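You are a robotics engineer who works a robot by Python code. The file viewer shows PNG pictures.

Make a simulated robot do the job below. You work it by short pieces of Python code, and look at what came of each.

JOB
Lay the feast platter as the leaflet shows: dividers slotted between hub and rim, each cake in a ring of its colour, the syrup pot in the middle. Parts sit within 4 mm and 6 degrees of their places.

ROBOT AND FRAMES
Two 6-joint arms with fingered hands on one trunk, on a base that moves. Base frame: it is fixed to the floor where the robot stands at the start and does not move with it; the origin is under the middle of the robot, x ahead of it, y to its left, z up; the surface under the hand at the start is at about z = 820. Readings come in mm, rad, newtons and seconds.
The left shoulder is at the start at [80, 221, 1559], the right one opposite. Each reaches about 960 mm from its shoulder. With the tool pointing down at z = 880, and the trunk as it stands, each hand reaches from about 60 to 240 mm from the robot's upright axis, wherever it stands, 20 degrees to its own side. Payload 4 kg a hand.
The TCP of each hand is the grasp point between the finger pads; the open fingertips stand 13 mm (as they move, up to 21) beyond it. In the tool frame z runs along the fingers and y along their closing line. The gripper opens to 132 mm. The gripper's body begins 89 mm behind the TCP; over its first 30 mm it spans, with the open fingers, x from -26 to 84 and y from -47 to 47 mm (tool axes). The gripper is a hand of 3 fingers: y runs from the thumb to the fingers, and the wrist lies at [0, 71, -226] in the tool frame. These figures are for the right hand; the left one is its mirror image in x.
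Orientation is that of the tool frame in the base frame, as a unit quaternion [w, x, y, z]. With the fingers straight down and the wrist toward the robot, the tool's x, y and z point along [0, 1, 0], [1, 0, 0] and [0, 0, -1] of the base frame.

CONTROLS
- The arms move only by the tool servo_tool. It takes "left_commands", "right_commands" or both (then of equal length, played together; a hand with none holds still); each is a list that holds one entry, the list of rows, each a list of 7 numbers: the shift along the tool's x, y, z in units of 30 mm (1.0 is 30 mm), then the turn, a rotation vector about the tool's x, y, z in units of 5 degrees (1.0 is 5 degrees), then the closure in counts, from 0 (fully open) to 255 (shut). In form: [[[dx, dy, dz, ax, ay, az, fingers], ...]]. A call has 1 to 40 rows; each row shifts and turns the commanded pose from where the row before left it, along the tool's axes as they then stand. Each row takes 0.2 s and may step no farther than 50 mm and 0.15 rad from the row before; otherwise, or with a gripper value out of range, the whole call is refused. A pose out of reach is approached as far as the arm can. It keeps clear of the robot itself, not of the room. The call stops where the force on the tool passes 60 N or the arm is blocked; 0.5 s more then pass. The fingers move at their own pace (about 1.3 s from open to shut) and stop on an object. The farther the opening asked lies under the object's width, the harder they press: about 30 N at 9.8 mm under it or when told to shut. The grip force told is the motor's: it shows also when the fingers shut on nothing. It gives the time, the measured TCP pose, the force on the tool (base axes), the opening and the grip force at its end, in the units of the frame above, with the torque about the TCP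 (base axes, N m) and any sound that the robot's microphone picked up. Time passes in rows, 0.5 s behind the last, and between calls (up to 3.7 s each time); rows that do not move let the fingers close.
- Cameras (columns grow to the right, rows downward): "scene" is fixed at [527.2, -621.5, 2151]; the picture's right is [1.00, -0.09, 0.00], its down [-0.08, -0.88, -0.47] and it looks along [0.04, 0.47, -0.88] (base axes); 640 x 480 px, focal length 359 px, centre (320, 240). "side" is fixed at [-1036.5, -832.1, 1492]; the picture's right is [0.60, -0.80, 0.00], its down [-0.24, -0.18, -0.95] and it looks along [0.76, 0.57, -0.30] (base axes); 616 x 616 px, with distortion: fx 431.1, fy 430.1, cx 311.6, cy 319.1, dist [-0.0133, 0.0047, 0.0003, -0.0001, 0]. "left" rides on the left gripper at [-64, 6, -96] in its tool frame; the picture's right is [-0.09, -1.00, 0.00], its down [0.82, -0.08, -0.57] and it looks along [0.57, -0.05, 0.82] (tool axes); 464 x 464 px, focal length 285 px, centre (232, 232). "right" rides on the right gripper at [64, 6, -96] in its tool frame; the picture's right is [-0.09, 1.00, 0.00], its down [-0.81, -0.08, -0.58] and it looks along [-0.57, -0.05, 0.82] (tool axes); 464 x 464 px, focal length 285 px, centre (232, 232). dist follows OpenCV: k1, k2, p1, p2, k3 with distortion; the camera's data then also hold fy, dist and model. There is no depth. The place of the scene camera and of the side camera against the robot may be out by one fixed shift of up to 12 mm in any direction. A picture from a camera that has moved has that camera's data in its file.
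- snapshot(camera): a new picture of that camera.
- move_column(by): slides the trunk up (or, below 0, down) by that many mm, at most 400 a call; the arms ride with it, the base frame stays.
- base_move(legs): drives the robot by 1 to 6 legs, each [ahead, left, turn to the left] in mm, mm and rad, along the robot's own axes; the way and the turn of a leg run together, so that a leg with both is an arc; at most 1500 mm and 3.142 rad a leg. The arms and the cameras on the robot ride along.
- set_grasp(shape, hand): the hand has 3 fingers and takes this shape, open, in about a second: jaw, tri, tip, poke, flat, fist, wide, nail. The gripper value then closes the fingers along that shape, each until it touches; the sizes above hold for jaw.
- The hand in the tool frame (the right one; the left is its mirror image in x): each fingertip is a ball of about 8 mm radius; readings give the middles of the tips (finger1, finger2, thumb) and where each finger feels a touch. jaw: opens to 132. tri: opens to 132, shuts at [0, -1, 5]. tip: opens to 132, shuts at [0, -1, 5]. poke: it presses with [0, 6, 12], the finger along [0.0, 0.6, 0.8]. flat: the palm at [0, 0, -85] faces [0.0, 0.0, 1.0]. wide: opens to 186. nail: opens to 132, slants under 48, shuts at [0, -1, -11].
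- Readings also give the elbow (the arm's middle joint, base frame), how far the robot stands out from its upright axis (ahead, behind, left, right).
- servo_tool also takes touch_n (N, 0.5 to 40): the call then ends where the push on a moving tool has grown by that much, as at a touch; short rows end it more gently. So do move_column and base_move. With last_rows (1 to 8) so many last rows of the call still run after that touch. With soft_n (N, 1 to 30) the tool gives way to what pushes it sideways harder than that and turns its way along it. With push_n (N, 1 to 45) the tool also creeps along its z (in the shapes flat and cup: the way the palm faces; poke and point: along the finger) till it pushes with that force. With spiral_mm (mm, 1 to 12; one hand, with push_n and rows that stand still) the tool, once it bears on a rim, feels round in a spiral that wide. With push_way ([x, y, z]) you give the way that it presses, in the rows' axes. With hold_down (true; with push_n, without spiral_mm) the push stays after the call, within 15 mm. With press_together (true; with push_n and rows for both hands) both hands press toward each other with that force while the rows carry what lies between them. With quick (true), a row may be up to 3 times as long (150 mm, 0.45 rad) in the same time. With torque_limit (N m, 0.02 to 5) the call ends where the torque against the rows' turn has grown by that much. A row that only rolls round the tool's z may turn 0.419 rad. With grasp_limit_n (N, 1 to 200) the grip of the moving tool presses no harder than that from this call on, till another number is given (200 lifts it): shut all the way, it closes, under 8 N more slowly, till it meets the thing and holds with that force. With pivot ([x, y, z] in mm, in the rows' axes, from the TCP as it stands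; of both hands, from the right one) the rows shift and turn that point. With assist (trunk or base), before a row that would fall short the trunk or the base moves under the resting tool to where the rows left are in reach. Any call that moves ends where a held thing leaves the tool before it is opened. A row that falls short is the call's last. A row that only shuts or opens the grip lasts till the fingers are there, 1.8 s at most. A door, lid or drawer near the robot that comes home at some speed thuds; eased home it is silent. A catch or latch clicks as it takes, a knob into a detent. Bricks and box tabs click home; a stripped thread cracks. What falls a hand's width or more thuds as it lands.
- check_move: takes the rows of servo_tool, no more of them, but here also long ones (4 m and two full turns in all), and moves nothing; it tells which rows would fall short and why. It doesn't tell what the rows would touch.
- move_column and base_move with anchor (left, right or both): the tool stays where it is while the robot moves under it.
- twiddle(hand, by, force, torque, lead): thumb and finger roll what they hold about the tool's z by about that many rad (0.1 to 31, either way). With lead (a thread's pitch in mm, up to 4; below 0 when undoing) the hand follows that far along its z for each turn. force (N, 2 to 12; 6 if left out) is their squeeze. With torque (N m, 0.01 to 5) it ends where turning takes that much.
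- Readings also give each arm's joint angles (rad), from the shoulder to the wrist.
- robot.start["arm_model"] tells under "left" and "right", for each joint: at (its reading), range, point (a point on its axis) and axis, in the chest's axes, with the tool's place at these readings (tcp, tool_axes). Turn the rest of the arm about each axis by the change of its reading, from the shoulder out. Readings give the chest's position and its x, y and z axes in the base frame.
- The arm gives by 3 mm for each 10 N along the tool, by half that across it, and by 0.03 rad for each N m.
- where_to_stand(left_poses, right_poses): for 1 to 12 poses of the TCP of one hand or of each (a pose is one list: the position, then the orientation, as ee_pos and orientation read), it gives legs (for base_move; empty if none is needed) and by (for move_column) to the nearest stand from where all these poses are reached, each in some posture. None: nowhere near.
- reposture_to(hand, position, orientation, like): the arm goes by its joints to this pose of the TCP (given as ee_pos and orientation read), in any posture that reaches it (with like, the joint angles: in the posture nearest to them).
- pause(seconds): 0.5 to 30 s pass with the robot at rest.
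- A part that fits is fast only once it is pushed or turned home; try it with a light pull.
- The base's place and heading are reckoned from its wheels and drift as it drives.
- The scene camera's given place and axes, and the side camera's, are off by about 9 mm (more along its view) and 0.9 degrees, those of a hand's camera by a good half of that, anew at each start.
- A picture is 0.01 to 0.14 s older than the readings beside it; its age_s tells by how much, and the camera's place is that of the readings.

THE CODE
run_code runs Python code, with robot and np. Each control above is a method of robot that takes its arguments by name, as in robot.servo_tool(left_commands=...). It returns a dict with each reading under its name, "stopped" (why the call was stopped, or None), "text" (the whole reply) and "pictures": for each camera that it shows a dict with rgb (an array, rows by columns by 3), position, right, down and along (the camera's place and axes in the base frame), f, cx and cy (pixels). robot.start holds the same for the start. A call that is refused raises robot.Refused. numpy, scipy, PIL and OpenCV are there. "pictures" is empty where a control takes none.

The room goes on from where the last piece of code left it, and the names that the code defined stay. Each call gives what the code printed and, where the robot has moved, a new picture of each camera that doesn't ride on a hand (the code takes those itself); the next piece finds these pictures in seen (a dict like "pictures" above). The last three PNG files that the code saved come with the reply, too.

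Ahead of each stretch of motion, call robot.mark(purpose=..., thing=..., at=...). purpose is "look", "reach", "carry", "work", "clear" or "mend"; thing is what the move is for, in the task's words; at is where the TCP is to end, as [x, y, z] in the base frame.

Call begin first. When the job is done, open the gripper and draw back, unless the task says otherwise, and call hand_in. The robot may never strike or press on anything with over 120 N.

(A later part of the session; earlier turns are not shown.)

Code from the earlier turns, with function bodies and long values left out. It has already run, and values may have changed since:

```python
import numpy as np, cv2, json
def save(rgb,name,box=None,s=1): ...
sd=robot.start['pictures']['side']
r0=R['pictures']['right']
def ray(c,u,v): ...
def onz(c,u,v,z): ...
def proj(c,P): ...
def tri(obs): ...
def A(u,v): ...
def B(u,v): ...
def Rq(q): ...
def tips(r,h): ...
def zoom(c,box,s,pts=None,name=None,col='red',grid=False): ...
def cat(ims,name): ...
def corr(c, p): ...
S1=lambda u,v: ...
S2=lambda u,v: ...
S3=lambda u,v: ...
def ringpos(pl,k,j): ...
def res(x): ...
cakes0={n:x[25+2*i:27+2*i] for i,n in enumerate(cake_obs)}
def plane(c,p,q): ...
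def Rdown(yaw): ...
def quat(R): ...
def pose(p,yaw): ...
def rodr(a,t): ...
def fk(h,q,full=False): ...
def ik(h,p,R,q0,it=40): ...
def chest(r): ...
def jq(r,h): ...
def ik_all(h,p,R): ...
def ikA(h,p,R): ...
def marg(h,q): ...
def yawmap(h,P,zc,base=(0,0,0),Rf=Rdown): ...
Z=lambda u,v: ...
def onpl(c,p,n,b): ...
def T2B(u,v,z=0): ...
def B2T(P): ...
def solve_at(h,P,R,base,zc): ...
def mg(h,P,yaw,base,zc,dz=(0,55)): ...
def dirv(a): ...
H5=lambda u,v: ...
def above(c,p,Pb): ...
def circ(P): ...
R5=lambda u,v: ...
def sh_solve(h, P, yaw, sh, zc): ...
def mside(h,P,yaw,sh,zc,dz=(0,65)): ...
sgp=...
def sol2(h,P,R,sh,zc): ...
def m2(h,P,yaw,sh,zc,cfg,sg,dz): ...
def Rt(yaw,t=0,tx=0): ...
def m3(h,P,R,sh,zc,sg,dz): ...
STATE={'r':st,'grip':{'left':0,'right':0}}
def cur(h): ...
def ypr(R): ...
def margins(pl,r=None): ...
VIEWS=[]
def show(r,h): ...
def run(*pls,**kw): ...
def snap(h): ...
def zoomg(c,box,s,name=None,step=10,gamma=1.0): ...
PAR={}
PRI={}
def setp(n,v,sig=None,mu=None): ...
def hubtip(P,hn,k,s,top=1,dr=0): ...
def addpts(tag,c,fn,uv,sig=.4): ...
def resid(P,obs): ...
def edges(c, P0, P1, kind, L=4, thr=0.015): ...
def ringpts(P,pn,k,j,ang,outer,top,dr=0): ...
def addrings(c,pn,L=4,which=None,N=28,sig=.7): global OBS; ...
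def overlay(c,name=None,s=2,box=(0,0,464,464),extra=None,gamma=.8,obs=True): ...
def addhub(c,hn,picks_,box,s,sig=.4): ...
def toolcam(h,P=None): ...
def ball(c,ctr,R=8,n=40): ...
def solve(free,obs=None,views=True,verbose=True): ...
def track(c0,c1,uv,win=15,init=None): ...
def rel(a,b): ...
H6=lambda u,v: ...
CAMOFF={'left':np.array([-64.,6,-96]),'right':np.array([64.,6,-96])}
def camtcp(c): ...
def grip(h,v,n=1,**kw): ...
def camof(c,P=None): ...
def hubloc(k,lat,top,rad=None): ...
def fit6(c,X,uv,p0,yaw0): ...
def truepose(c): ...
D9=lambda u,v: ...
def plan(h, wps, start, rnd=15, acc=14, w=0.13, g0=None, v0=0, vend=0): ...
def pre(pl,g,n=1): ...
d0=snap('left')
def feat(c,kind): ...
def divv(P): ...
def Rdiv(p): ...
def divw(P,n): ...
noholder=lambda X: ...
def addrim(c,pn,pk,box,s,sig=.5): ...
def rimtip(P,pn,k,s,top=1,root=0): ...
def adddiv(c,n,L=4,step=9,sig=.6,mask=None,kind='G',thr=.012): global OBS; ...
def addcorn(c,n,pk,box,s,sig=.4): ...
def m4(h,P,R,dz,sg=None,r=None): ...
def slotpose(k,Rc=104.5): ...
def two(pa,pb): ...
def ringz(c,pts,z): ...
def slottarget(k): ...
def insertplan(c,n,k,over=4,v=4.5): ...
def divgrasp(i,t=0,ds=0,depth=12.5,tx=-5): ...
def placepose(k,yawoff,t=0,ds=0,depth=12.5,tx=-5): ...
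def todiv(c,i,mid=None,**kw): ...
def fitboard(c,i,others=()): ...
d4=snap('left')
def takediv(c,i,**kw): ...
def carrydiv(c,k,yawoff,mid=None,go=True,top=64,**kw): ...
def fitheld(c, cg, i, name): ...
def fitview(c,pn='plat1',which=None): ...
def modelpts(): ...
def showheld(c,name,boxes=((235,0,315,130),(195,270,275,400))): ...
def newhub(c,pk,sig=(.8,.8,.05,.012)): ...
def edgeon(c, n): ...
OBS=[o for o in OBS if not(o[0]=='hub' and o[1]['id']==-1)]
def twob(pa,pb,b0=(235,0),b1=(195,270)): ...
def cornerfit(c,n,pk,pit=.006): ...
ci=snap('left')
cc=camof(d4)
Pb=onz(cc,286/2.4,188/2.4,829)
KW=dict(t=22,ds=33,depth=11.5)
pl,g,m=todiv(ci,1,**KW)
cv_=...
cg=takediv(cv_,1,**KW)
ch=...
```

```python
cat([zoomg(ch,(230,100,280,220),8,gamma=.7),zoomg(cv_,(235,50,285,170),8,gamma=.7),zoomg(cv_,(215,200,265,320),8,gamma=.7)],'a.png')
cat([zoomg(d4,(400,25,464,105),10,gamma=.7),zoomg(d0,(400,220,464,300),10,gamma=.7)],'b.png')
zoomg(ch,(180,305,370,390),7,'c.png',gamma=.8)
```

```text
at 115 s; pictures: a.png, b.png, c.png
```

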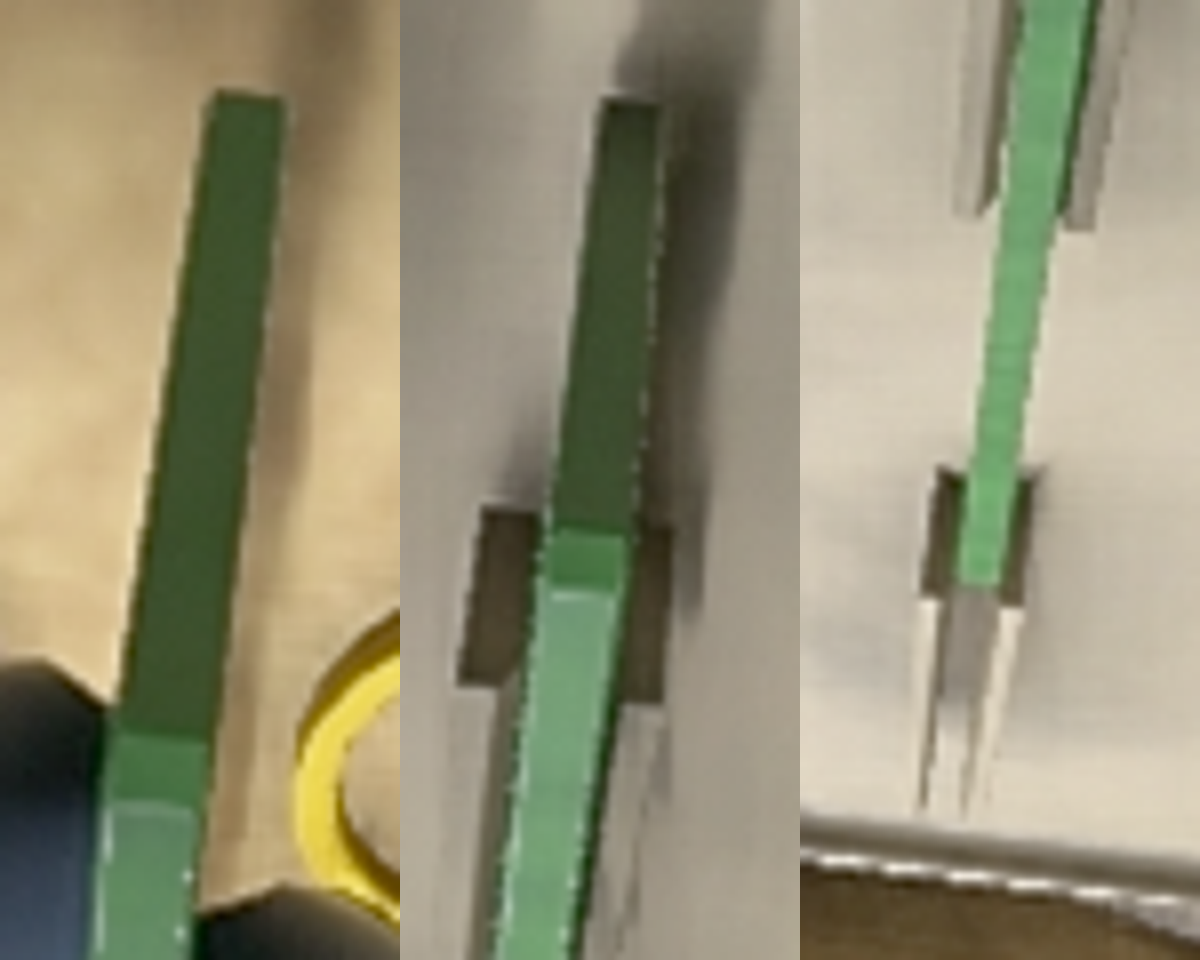

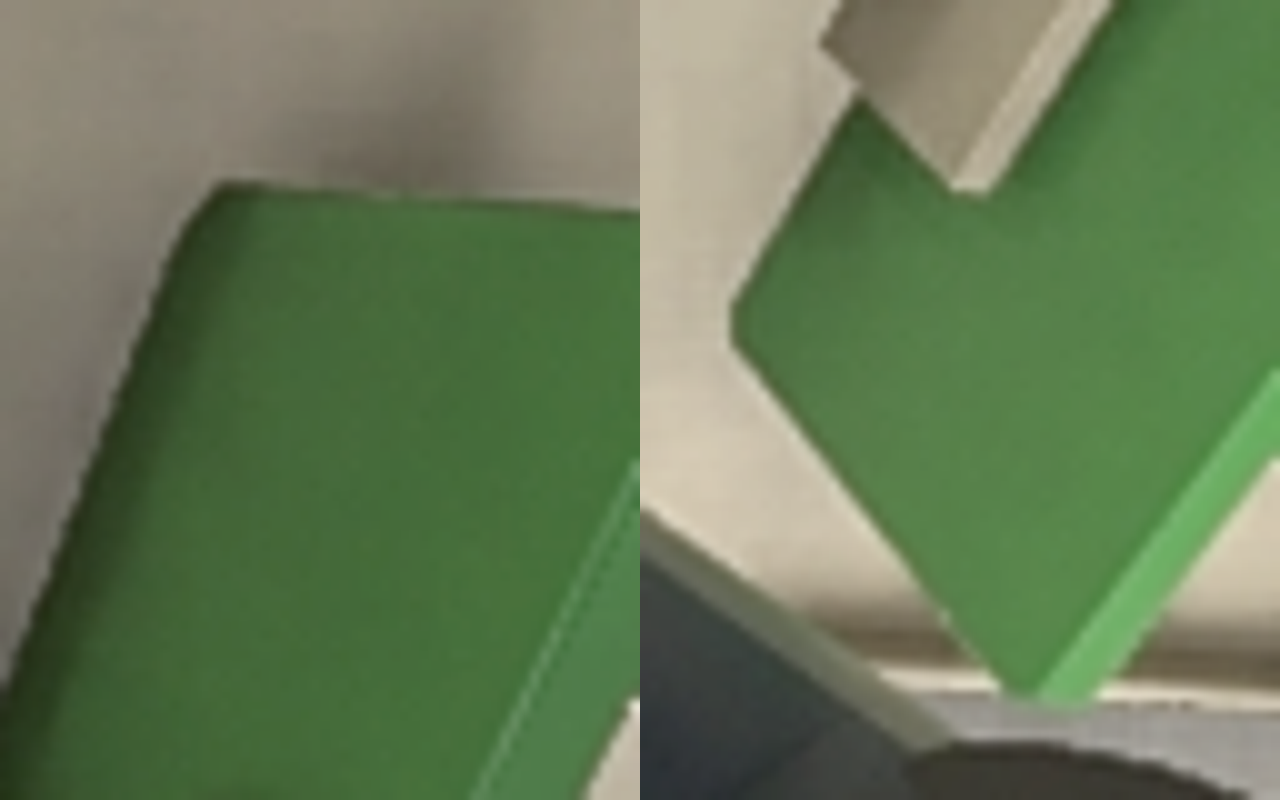

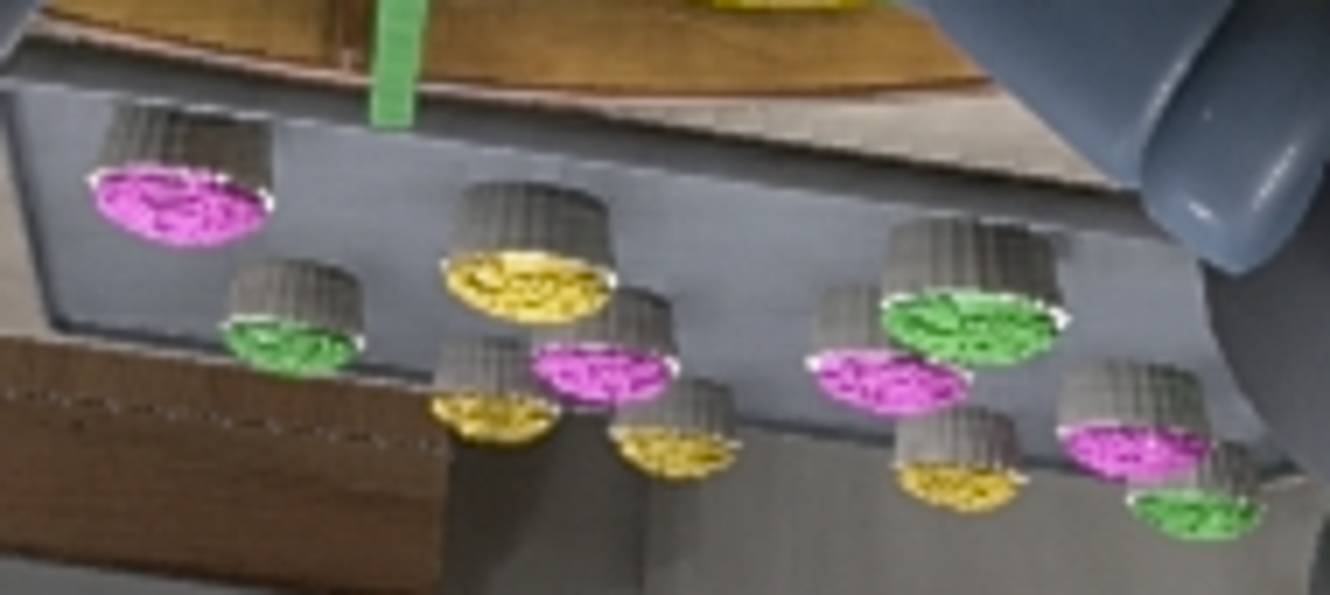

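```python
PAR['divdim']=np.r_[PAR['divdim'][:4],2.2,2.2];PRI['divdim']=(np.array([135,41,3.7,2,2,2.]),np.array([3,3,.5,1,1,1.]))
def divv(P):
    L,H,T,c,cz,cb=P['divdim'];a=L/2
    pr=[(-a+cb,0),(a-cb,0),(a,cb),(a,H-cz),(a-c,H),(-a+c,H),(-a,H-cz),(-a,cb)]
    return np.array([(s,y,z) for y in (-T/2,T/2) for s,z in pr])
f=lambda pk,b,dx=0:{k:(b[0]+(u-dx)/8,b[1]+v/8) for k,(u,v) in pk.items()}
OBS=[o for o in OBS if not o[0] in('held1','held3','held4')]
addcorn(ch,'held1',{**f({10:(212,91),2:(288,97),11:(108,730),3:(213,740),12:(100,798),4:(205,810)},(230,100)),**f({13:(943,662),5:(992,666)},(195,240),640)},(0,0),1,.3)
addcorn(cv_,'div1',{**f({10:(603,97),2:(662,102),11:(548,528),3:(632,537),12:(540,585),4:(627,595)},(235,50),400),**f({13:(957,584),5:(1000,588)},(215,200),800)},(0,0),1,.3)
for n in ('held0','held1','held3','held4'): PRI[n]=(np.r_[PRI[n][0][:5],0],np.array([3,3,3,.04,.035,.008]))
addrim(ch,'plat1',twob({(1,1,1):(203,326),(1,-1,1):(392,348)},{},b0=(225,50)),(0,0),1,.3)
ob=[o for o in OBS if 'div' in o[0] or o[0] in('cheld0','cheld1','cheld3','cheld4') or o[1]['id']==ch['id']]
solve(['divdim','div0','div0b','div1','div2','div3','div4','div5','held0','held1','held3','held4'],ob)
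print(PAR['v%d'%ch['id']])
pl,pn=insertplan(ch,'held1',1)
```

```text
divdim [134.7018, 40.8871, 3.7588, 2.22, 1.3716, 1.6303] +- [0.3272, 0.1812, 0.0286, 0.0307, 0.0895, 0.0987]
div0 [750.4213, 316.206, 829.0063, 1.2973, 0.0011, 0.0006] +- [0.334, 0.3861, 0.1813, 0.0011, 0.0023, 0.0019]
div0b [751.593, 315.5878, 829.2888, 1.3005, -0.0694, -0.001] +- [0.6249, 0.536, 0.2746, 0.0017, 0.0034, 0.0016]
div1 [795.3487, 475.1613, 828.9011, 1.2975, 0.0021, 0.0005] +- [0.7072, 0.9028, 0.1952, 0.0013, 0.0027, 0.0015]
div2 [818.0626, 297.0991, 828.8522, 1.2983, -0.001, 0.0005] +- [0.368, 0.3966, 0.19, 0.0013, 0.0028, 0.0017]
div3 [863.412, 453.0218, 828.8956, 1.2959, -0.0153, -0.0001] +- [0.6967, 1.4947, 0.1995, 0.0017, 0.0061, 0.002]
div4 [885.667, 278.2074, 828.7718, 1.3023, -0.0064, -0.0002] +- [0.4161, 0.4129, 0.1804, 0.0014, 0.0033, 0.0017]
div5 [930.5585, 435.0656, 828.91, 1.2994, 0.0034, -0.0] +- [1.1819, 2.9004, 0.1996, 0.0028, 0.0076, 0.002]
held0 [717.0124, 69.8505, 881.4623, 0.2684, -0.0336, -0.0007] +- [0.6265, 0.6227, 0.664, 0.0016, 0.0031, 0.0025]
held1 [643.6174, 141.4783, 879.8056, 1.3199, -0.023, -0.0022] +- [0.1745, 0.3507, 0.3347, 0.0015, 0.003, 0.0018]
held3 [510.9336, 17.2901, 877.9749, 0.248, -0.0137, 0.0214] +- [0.8894, 0.8834, 0.906, 0.0017, 0.0029, 0.0019]
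held4 [687.3596, -30.6271, 881.7842, -0.81, -0.0174, 0.0188] +- [0.8872, 0.8864, 0.9099, 0.0019, 0.003, 0.0024]
[('cdiv0', 13, 12, 0.42), ('cdiv2', 13, 8, 0.57), ('div0', 13, 52, 0.11), ('div2', 13, 50, 0.1), ('div4', 13, 23, 0.18), ('div0', 3, 27, 0.09), ('div0', 6, 28, 0.07), ('cdiv0b', 14, 16, 0.18), ('cheld0', 15, 14, 0.13), ('div2', 17, 47, 0.23), ('div4', 17, 41, 0.15), ('div4', 21, 36, 0.28), ('cheld4', 23, 14, 0.17), ('div3', 25, 42, 0.07), ('div1', 25, 23, 0.05), ('div5', 25, 21, 0.07), ('cheld3', 27, 16, 0.28), ('div1', 29, 49, 0.15), ('rings', 31, 203, 0.43), ('cheld1', 31, 16, 0.15), ('cdiv1', 29, 16, 0.21), ('rim', 31, 4, 0.47)]
[-0.   -0.    0.   -0.08  0.78  0.96]
offset [ -1.24   2.01 -49.06] dyaw -1.34 roll,pitch [-1.32 -0.12] goal [653.26 176.84 863.98] [163.35  21.78  -6.53]
rows 16 margins [0.2, 0.21, 0.22, 0.23, 0.23, 0.24, 0.25, 0.26, 0.27, 0.28, 0.29, 0.29, 0.3, 0.3, 0.31, 0.32] max joint step 0.02
at 115 s; pictures: none, as the robot has not moved
```

```python
r=run(pl,touch_n=3)
ci=snap('left');print(camtcp(ci),pn);zoomg(ci,(0,0,464,464),2.4,'l.png',gamma=.8)
```

```text
t 118.7 stopped: stopped in row 16 (left hand): the force on the tool changed by as much as was asked; the commanded pose now lies on the row's line, as far along as the tool got | pos [654.4 177.6 864.6] ypr [163.69  22.12  -6.55] F [-0.3, 0.3, 1.9] open 0.0 grip 20.0 chest z 1583.9 {'left_touch': [[-12.7, 3.0, 3.9], [11.4, 3.1, 5.1], [-0.2, -0.4, 3.9]]}
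[653.2  176.18 863.92] [653.26 176.84 863.98]
at 119 s; pictures: scene, side, l.png
```

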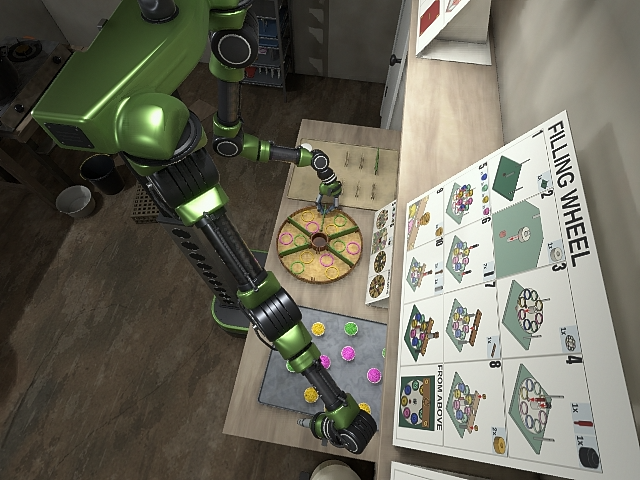

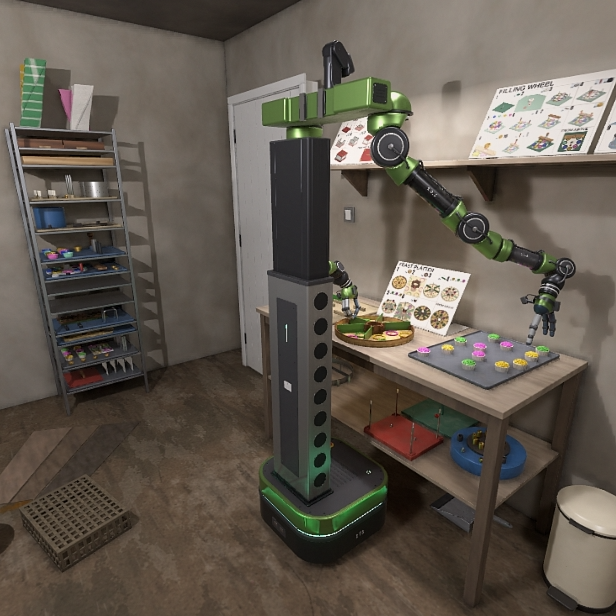

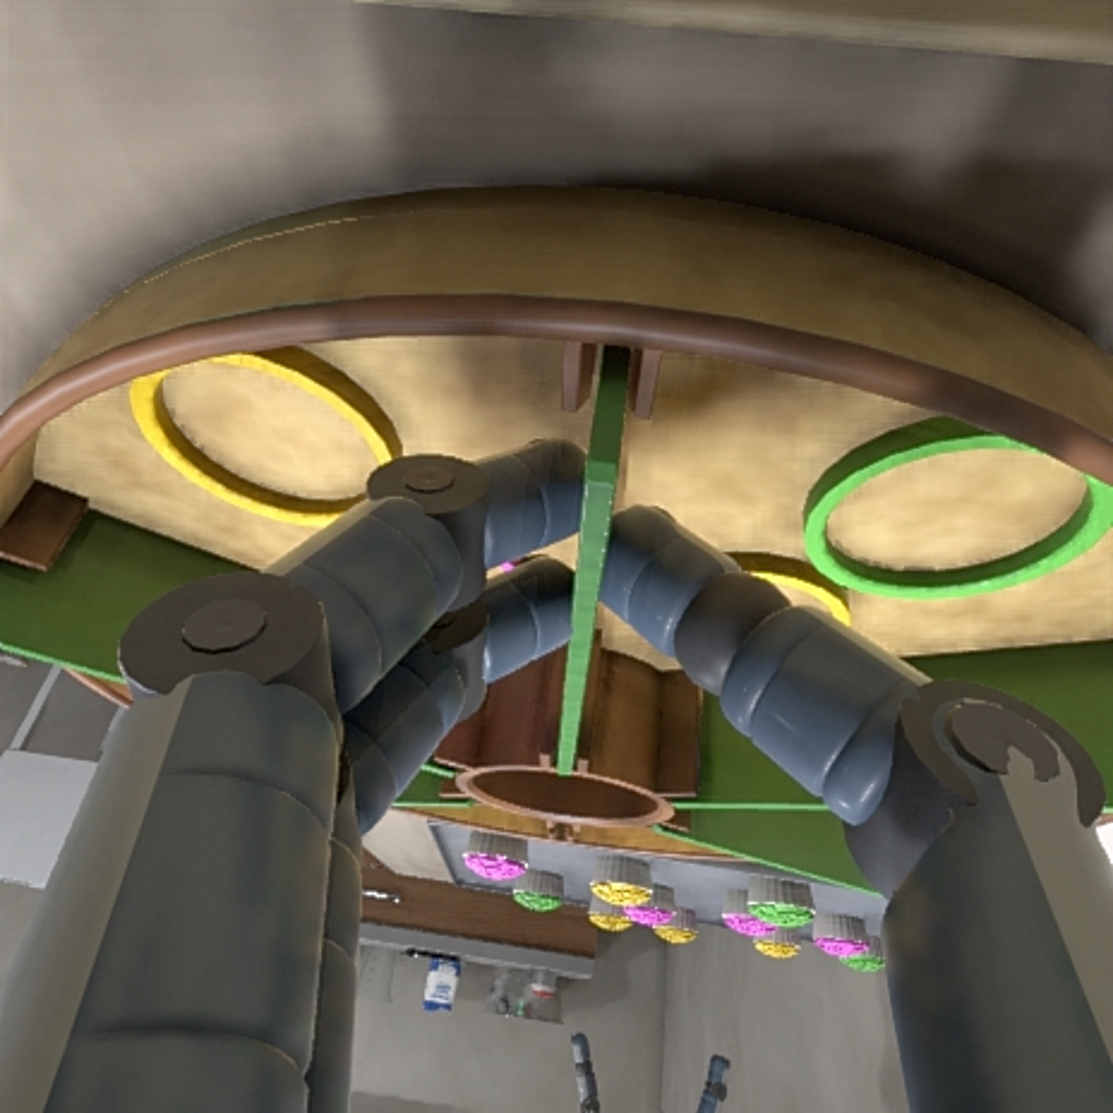

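```python
KW=dict(t=-9,ds=4,tx=-6.5)
pl,g,m=todiv(ci,5,**KW)
robot.mark(purpose='reach',thing='divider',at=g.tolist())
if m>.03:
    r=run(pl)
    cv_=snap('left');fitboard(cv_,5);overlay(cv_,'l.png',2.4)
    g,e=divgrasp(5,**KW)
    fake=dict(cv_);fake['position']=g+Rt(*e)@CAMOFF['left'];fake['r']={'left_orientation':quat(Rt(*e))}
    _=carrydiv(fake,4,90,go=False,top=60,**KW)
```

```text
rows 16 margins [0.3, 0.28, 0.26, 0.23, 0.23, 0.26, 0.29, 0.33, 0.36, 0.39, 0.43, 0.46, 0.48, 0.52, 0.56, 0.58] max joint step 0.11
t 123.2 stopped: None | pos [932.6 438.8 901.5] ypr [164.67  -8.76  -6.19] F [-0.8, -0.1, 0.4] open 28.7 grip 0.1 chest z 1584.6 {}
div5 [929.5368, 434.1172, 828.7364, 1.2987, 0.0002, -0.001] +- [0.1051, 0.1279, 0.1869, 0.001, 0.0035, 0.002]
[('div5', 33, 37, 0.12)]
rows 31 margins [0.58, 0.6, 0.58, 0.54, 0.55, 0.67, 0.79, 0.91, 0.93, 0.88, 0.82, 0.77, 0.72, 0.67, 0.63, 0.58, 0.54, 0.5, 0.45, 0.42, 0.38, 0.34, 0.31, 0.28, 0.24, 0.21, 0.18, 0.15, 0.13, 0.16, 0.18] max joint step 0.13
at 123 s; pictures: scene, side, l.png
```

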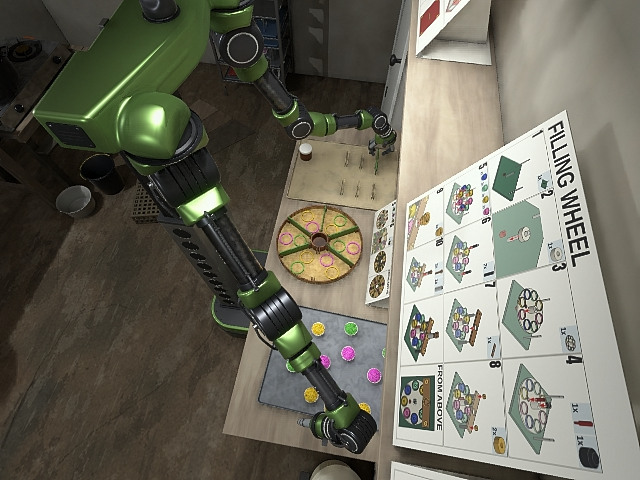

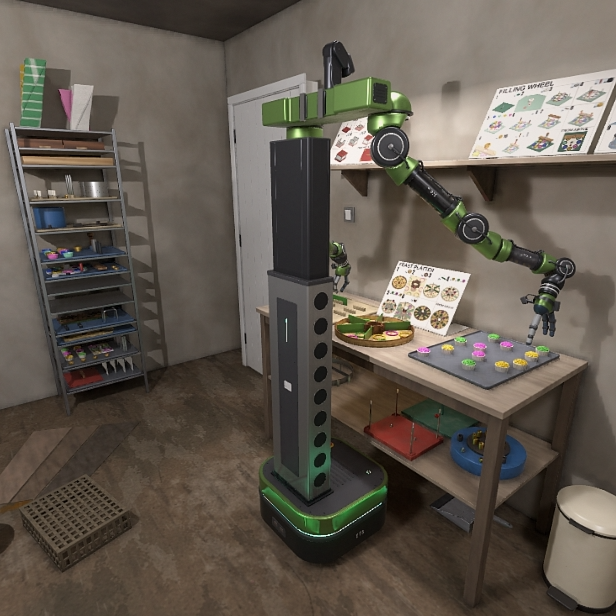

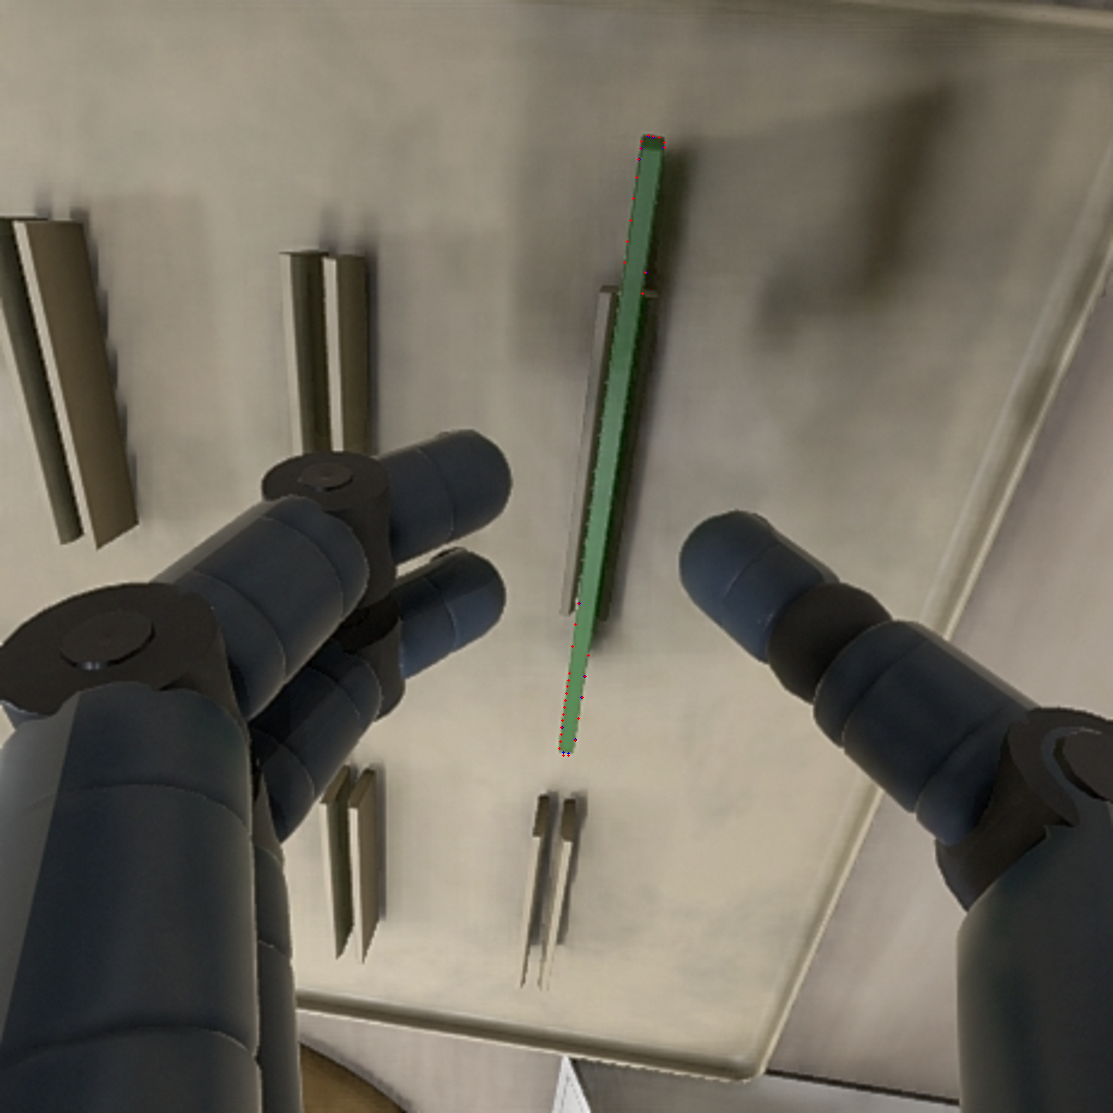

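```python
cg=takediv(cv_,5,**KW)
if cg is not None and STATE['r']['left_grasp_force']>10:
    ch=carrydiv(cg,4,90,top=63,**KW)
    fitview(ch);fitheld(ch,cg,5,'held5');showheld(ch,'held5',((235,0,315,130),(195,270,275,400)))
```

```text
rows 8 margins [0.58, 0.59, 0.59, 0.6, 0.61, 0.59, 0.56, 0.53] max joint step 0.03
t 125.3 stopped: None | pos [931.8 438.8 862.4] ypr [164.11  -9.36  -6.48] F [-0.1, -0.2, -0.4] open 28.7 grip 0.1 chest z 1584.6 {}
t 127.0 stopped: None | pos [931.3 438.9 861.9] ypr [163.96  -9.28  -6.4 ] F [-0.9, 0.8, -0.1] open 1.1 grip 20.4 chest z 1584.6 {'left_touch': [[-11.9, 0.1, 3.8], [12.2, 0.3, 5.3], [0.4, -3.5, 4.2]]}
[[-11.8, 6.7, 3.6], [12.0, 5.3, 4.6], [-0.2, -9.2, 3.4]]
rows 31 margins [0.59, 0.61, 0.59, 0.56, 0.55, 0.67, 0.79, 0.91, 0.92, 0.87, 0.82, 0.77, 0.72, 0.67, 0.62, 0.57, 0.53, 0.49, 0.45, 0.41, 0.37, 0.34, 0.3, 0.27, 0.23, 0.2, 0.17, 0.14, 0.12, 0.16, 0.18] max joint step 0.14
t 133.8 stopped: None | pos [589.3 -62.6 913.2] ypr [-14.81  -9.14  -6.6 ] F [-0.6, 0.1, -0.6] open 1.0 grip 19.8 chest z 1583.5 {'left_touch': [[-12.3, 0.8, 3.9], [11.4, 0.7, 5.2], [0.2, -2.7, 3.9]]}
[('rings', 35, 288, 0.33)]
view corr [-1.54 -1.15  1.67] [-1.19  0.27  1.02]
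expected [591.58 -58.8  879.99  -1.82   0.     0.  ]
held5 [590.5664, -58.6943, 881.6652, -1.8113, 0.011, 0.0028] +- [0.0998, 0.2819, 0.7184, 0.0006, 0.002, 0.0133]
[('held5', 35, 87, 0.15)]
at 134 s; pictures: scene, side, l.png, a.png
```

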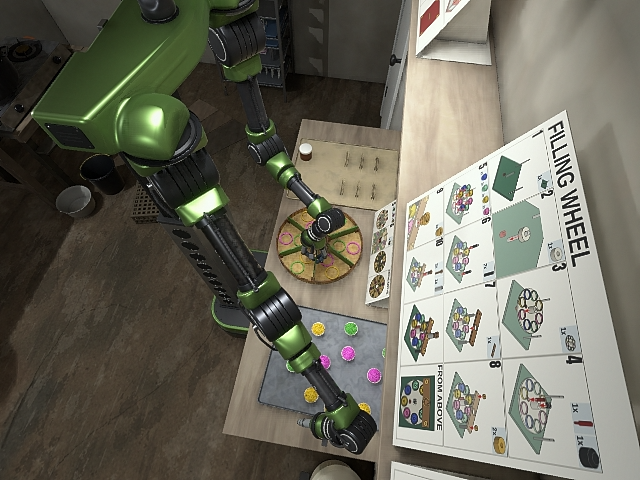

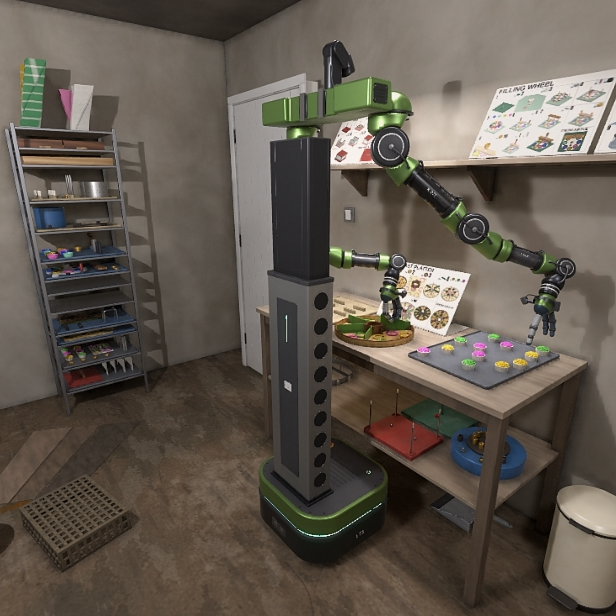

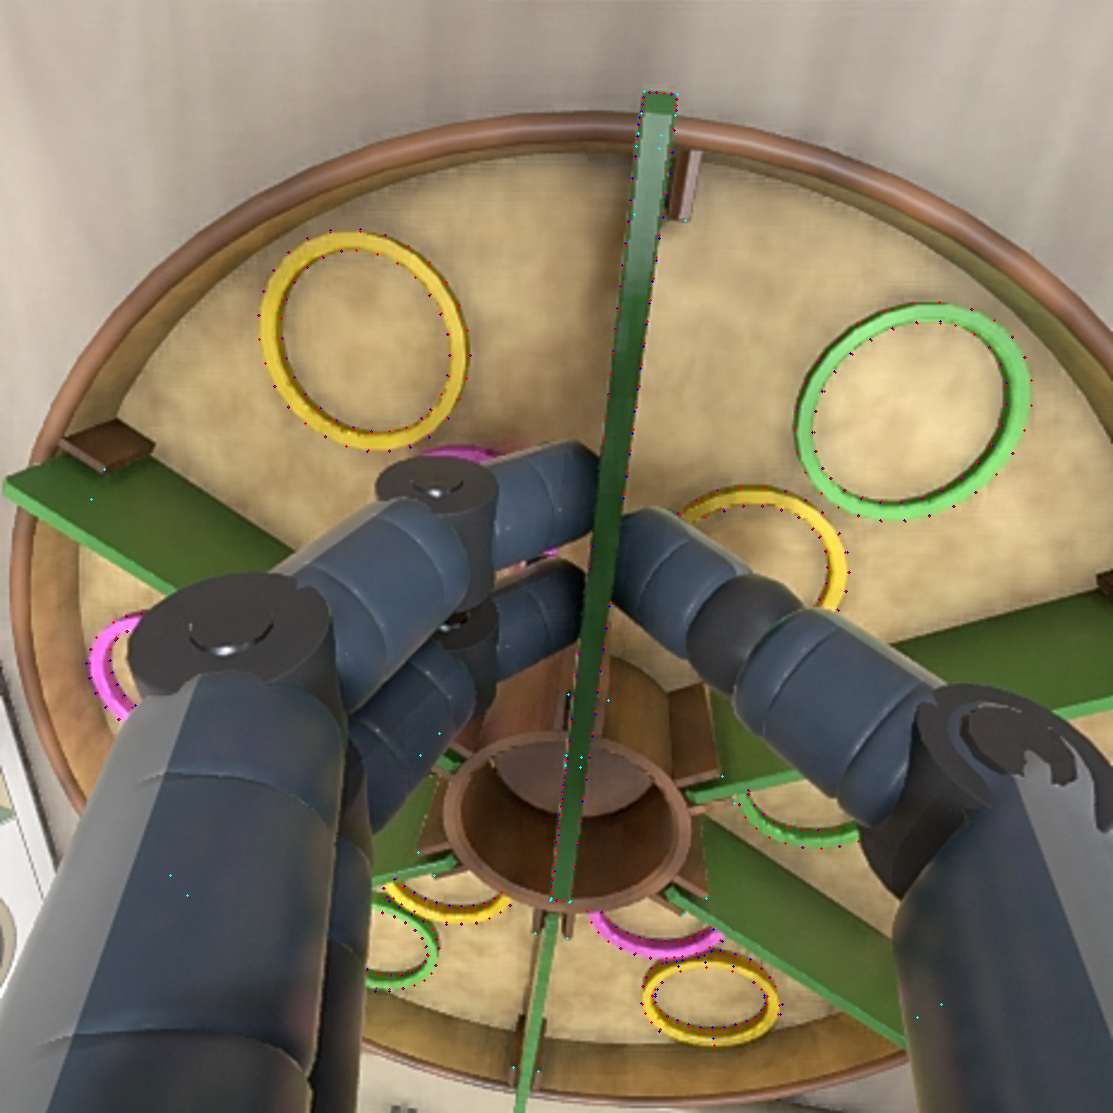

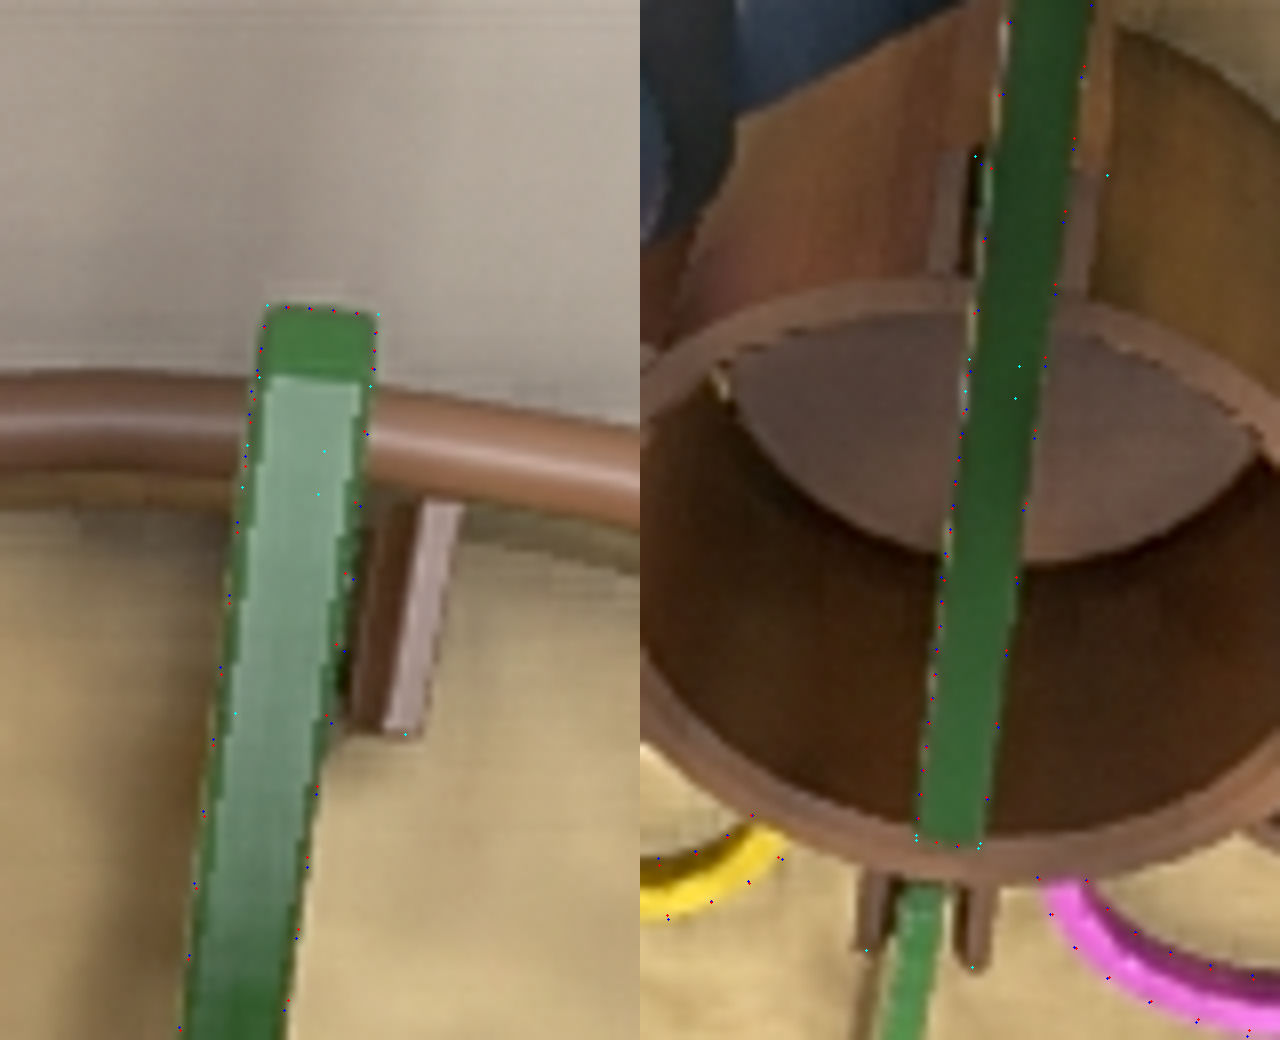

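```python
newhub(ch,{**twob({},{(4,1):(953,152),(4,-1):(1086,171),(1,-1):(863,951),(1,1):(975,972)}),(3,1):(719/2.4,778/2.4)},sig=(1,1,.05,.03))
pl,pn=insertplan(ch,'held5',4)
r=run(pl,touch_n=3)
ci=snap('left');print(camtcp(ci),pn);zoomg(ci,(0,0,464,464),2.4,'l.png',gamma=.8)
```

```text
hubP_35 [615.2585, 42.1714, 830.7572, 0.2784] +- [0.1411, 0.1974, 0.0498, 0.0031]
[('hub', 35, 10, 0.32)]
hub vs platter [ 0.05 -0.36] 1.2574406588577745
offset [ -2.53  -0.11 -50.91] dyaw -2.01 roll,pitch [0.63 0.16] goal [587.4  -62.45 862.31] [-16.72  -9.31  -5.96]
rows 17 margins [0.17, 0.17, 0.17, 0.18, 0.19, 0.2, 0.21, 0.22, 0.24, 0.25, 0.26, 0.27, 0.28, 0.29, 0.29, 0.3, 0.31] max joint step 0.02
t 137.9 stopped: stopped in row 17 (left hand): the force on the tool changed by as much as was asked; the commanded pose now lies on the row's line, as far along as the tool got | pos [587.8 -63.5 861.9] ypr [-16.77  -9.21  -5.47] F [0.3, 0.2, 0.1] open 1.7 grip 20.0 chest z 1583.5 {'left_touch': [[-12.6, 1.0, 3.6], [11.6, 1.4, 5.2], [-0.1, -2.4, 3.2]]}
[587.83 -63.56 860.26] [587.4  -62.45 862.31]
at 138 s; pictures: scene, side, l.png
```

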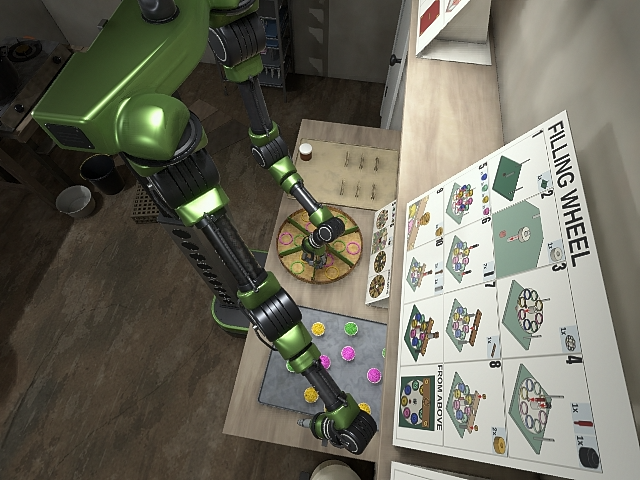

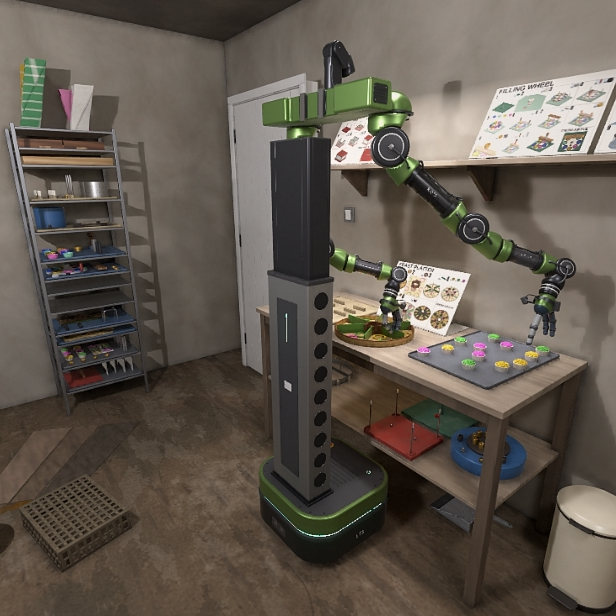

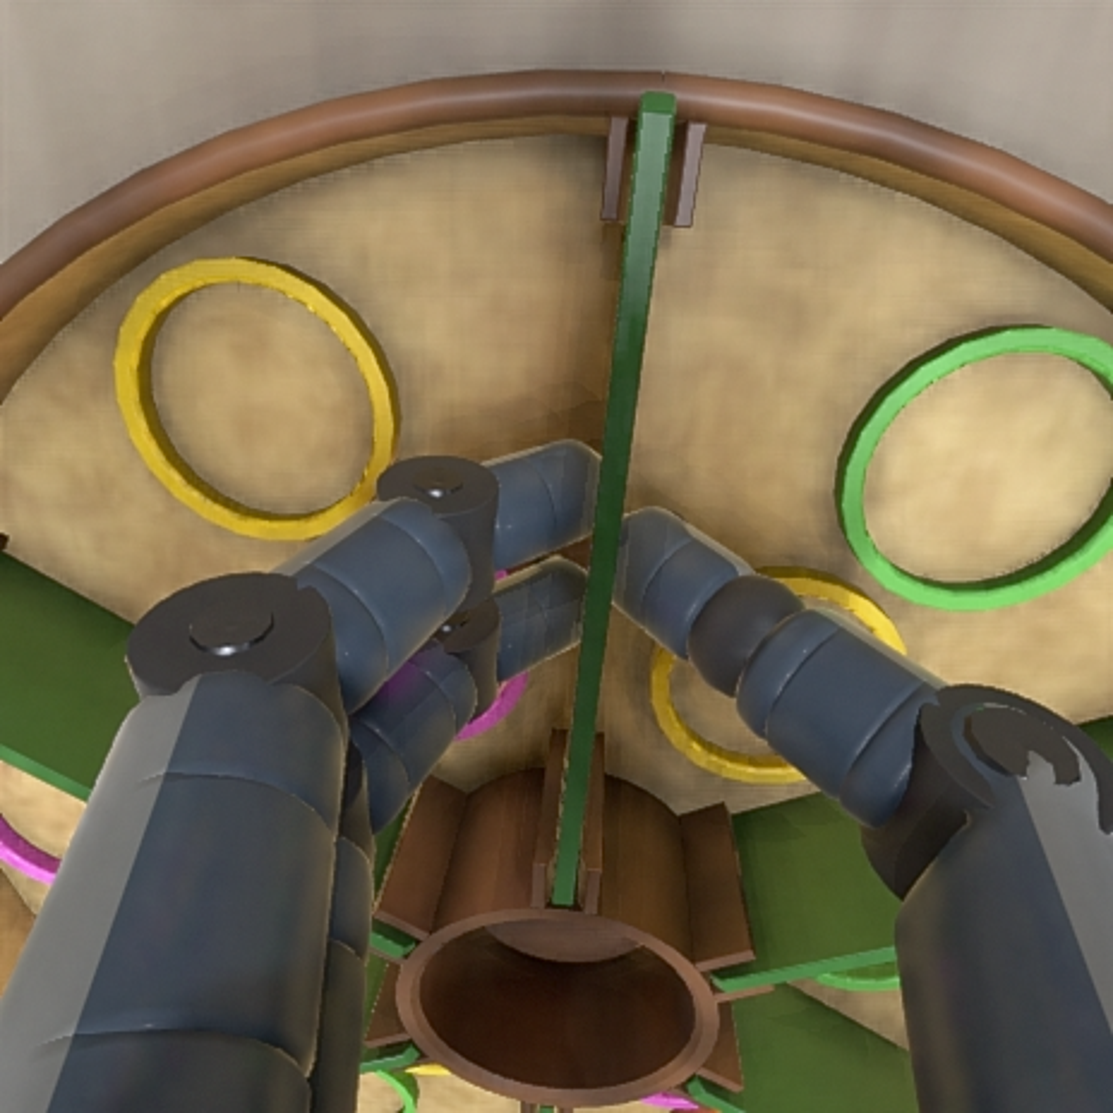

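```python
c31=VIEWS[31];c32=VIEWS[32]
def e01(p):
    a,b=PAR['plat0'],PAR['plat1'];t=b[3]-a[3];R=np.array([[np.cos(t),-np.sin(t)],[np.sin(t),np.cos(t)]]);return b[:2]+R@(np.array(p[:2])-np.array([614.7,42.8]))
CK={n:e01(p) for n,p in cakes0.items()};print({k:v.round(1) for k,v in CK.items()})
cat([zoomg(c31,(235,322,275,358),16,gamma=.8),zoomg(c32,(238,348,278,384),16,gamma=.8)],'a.png')
cat([zoomg(r0,(420,0,464,80),10,gamma=.8),zoomg(sd,(460,350,510,375),16)],'b.png')
rr=snap('right');zoomg(rr,(0,0,464,464),2,'r.png',gamma=.8)
```

```text
{'m1': array([ 488. , -244.9]), 'y1': array([ 570.5, -311.9]), 'g1': array([ 688.8, -323.5]), 'm2': array([ 666.5, -409.8]), 'm3': array([ 576. , -429.9]), 'g2': array([ 470. , -426.2]), 'm4': array([ 743.9, -492.8]), 'y2': array([ 522.6, -529.2]), 'y3': array([ 584.3, -577.4]), 'y4': array([ 689.4, -597.6]), 'g3': array([ 810.1, -426.5]), 'g4': array([ 776.8, -624.1])}
at 138 s; pictures: a.png, b.png, r.png
```

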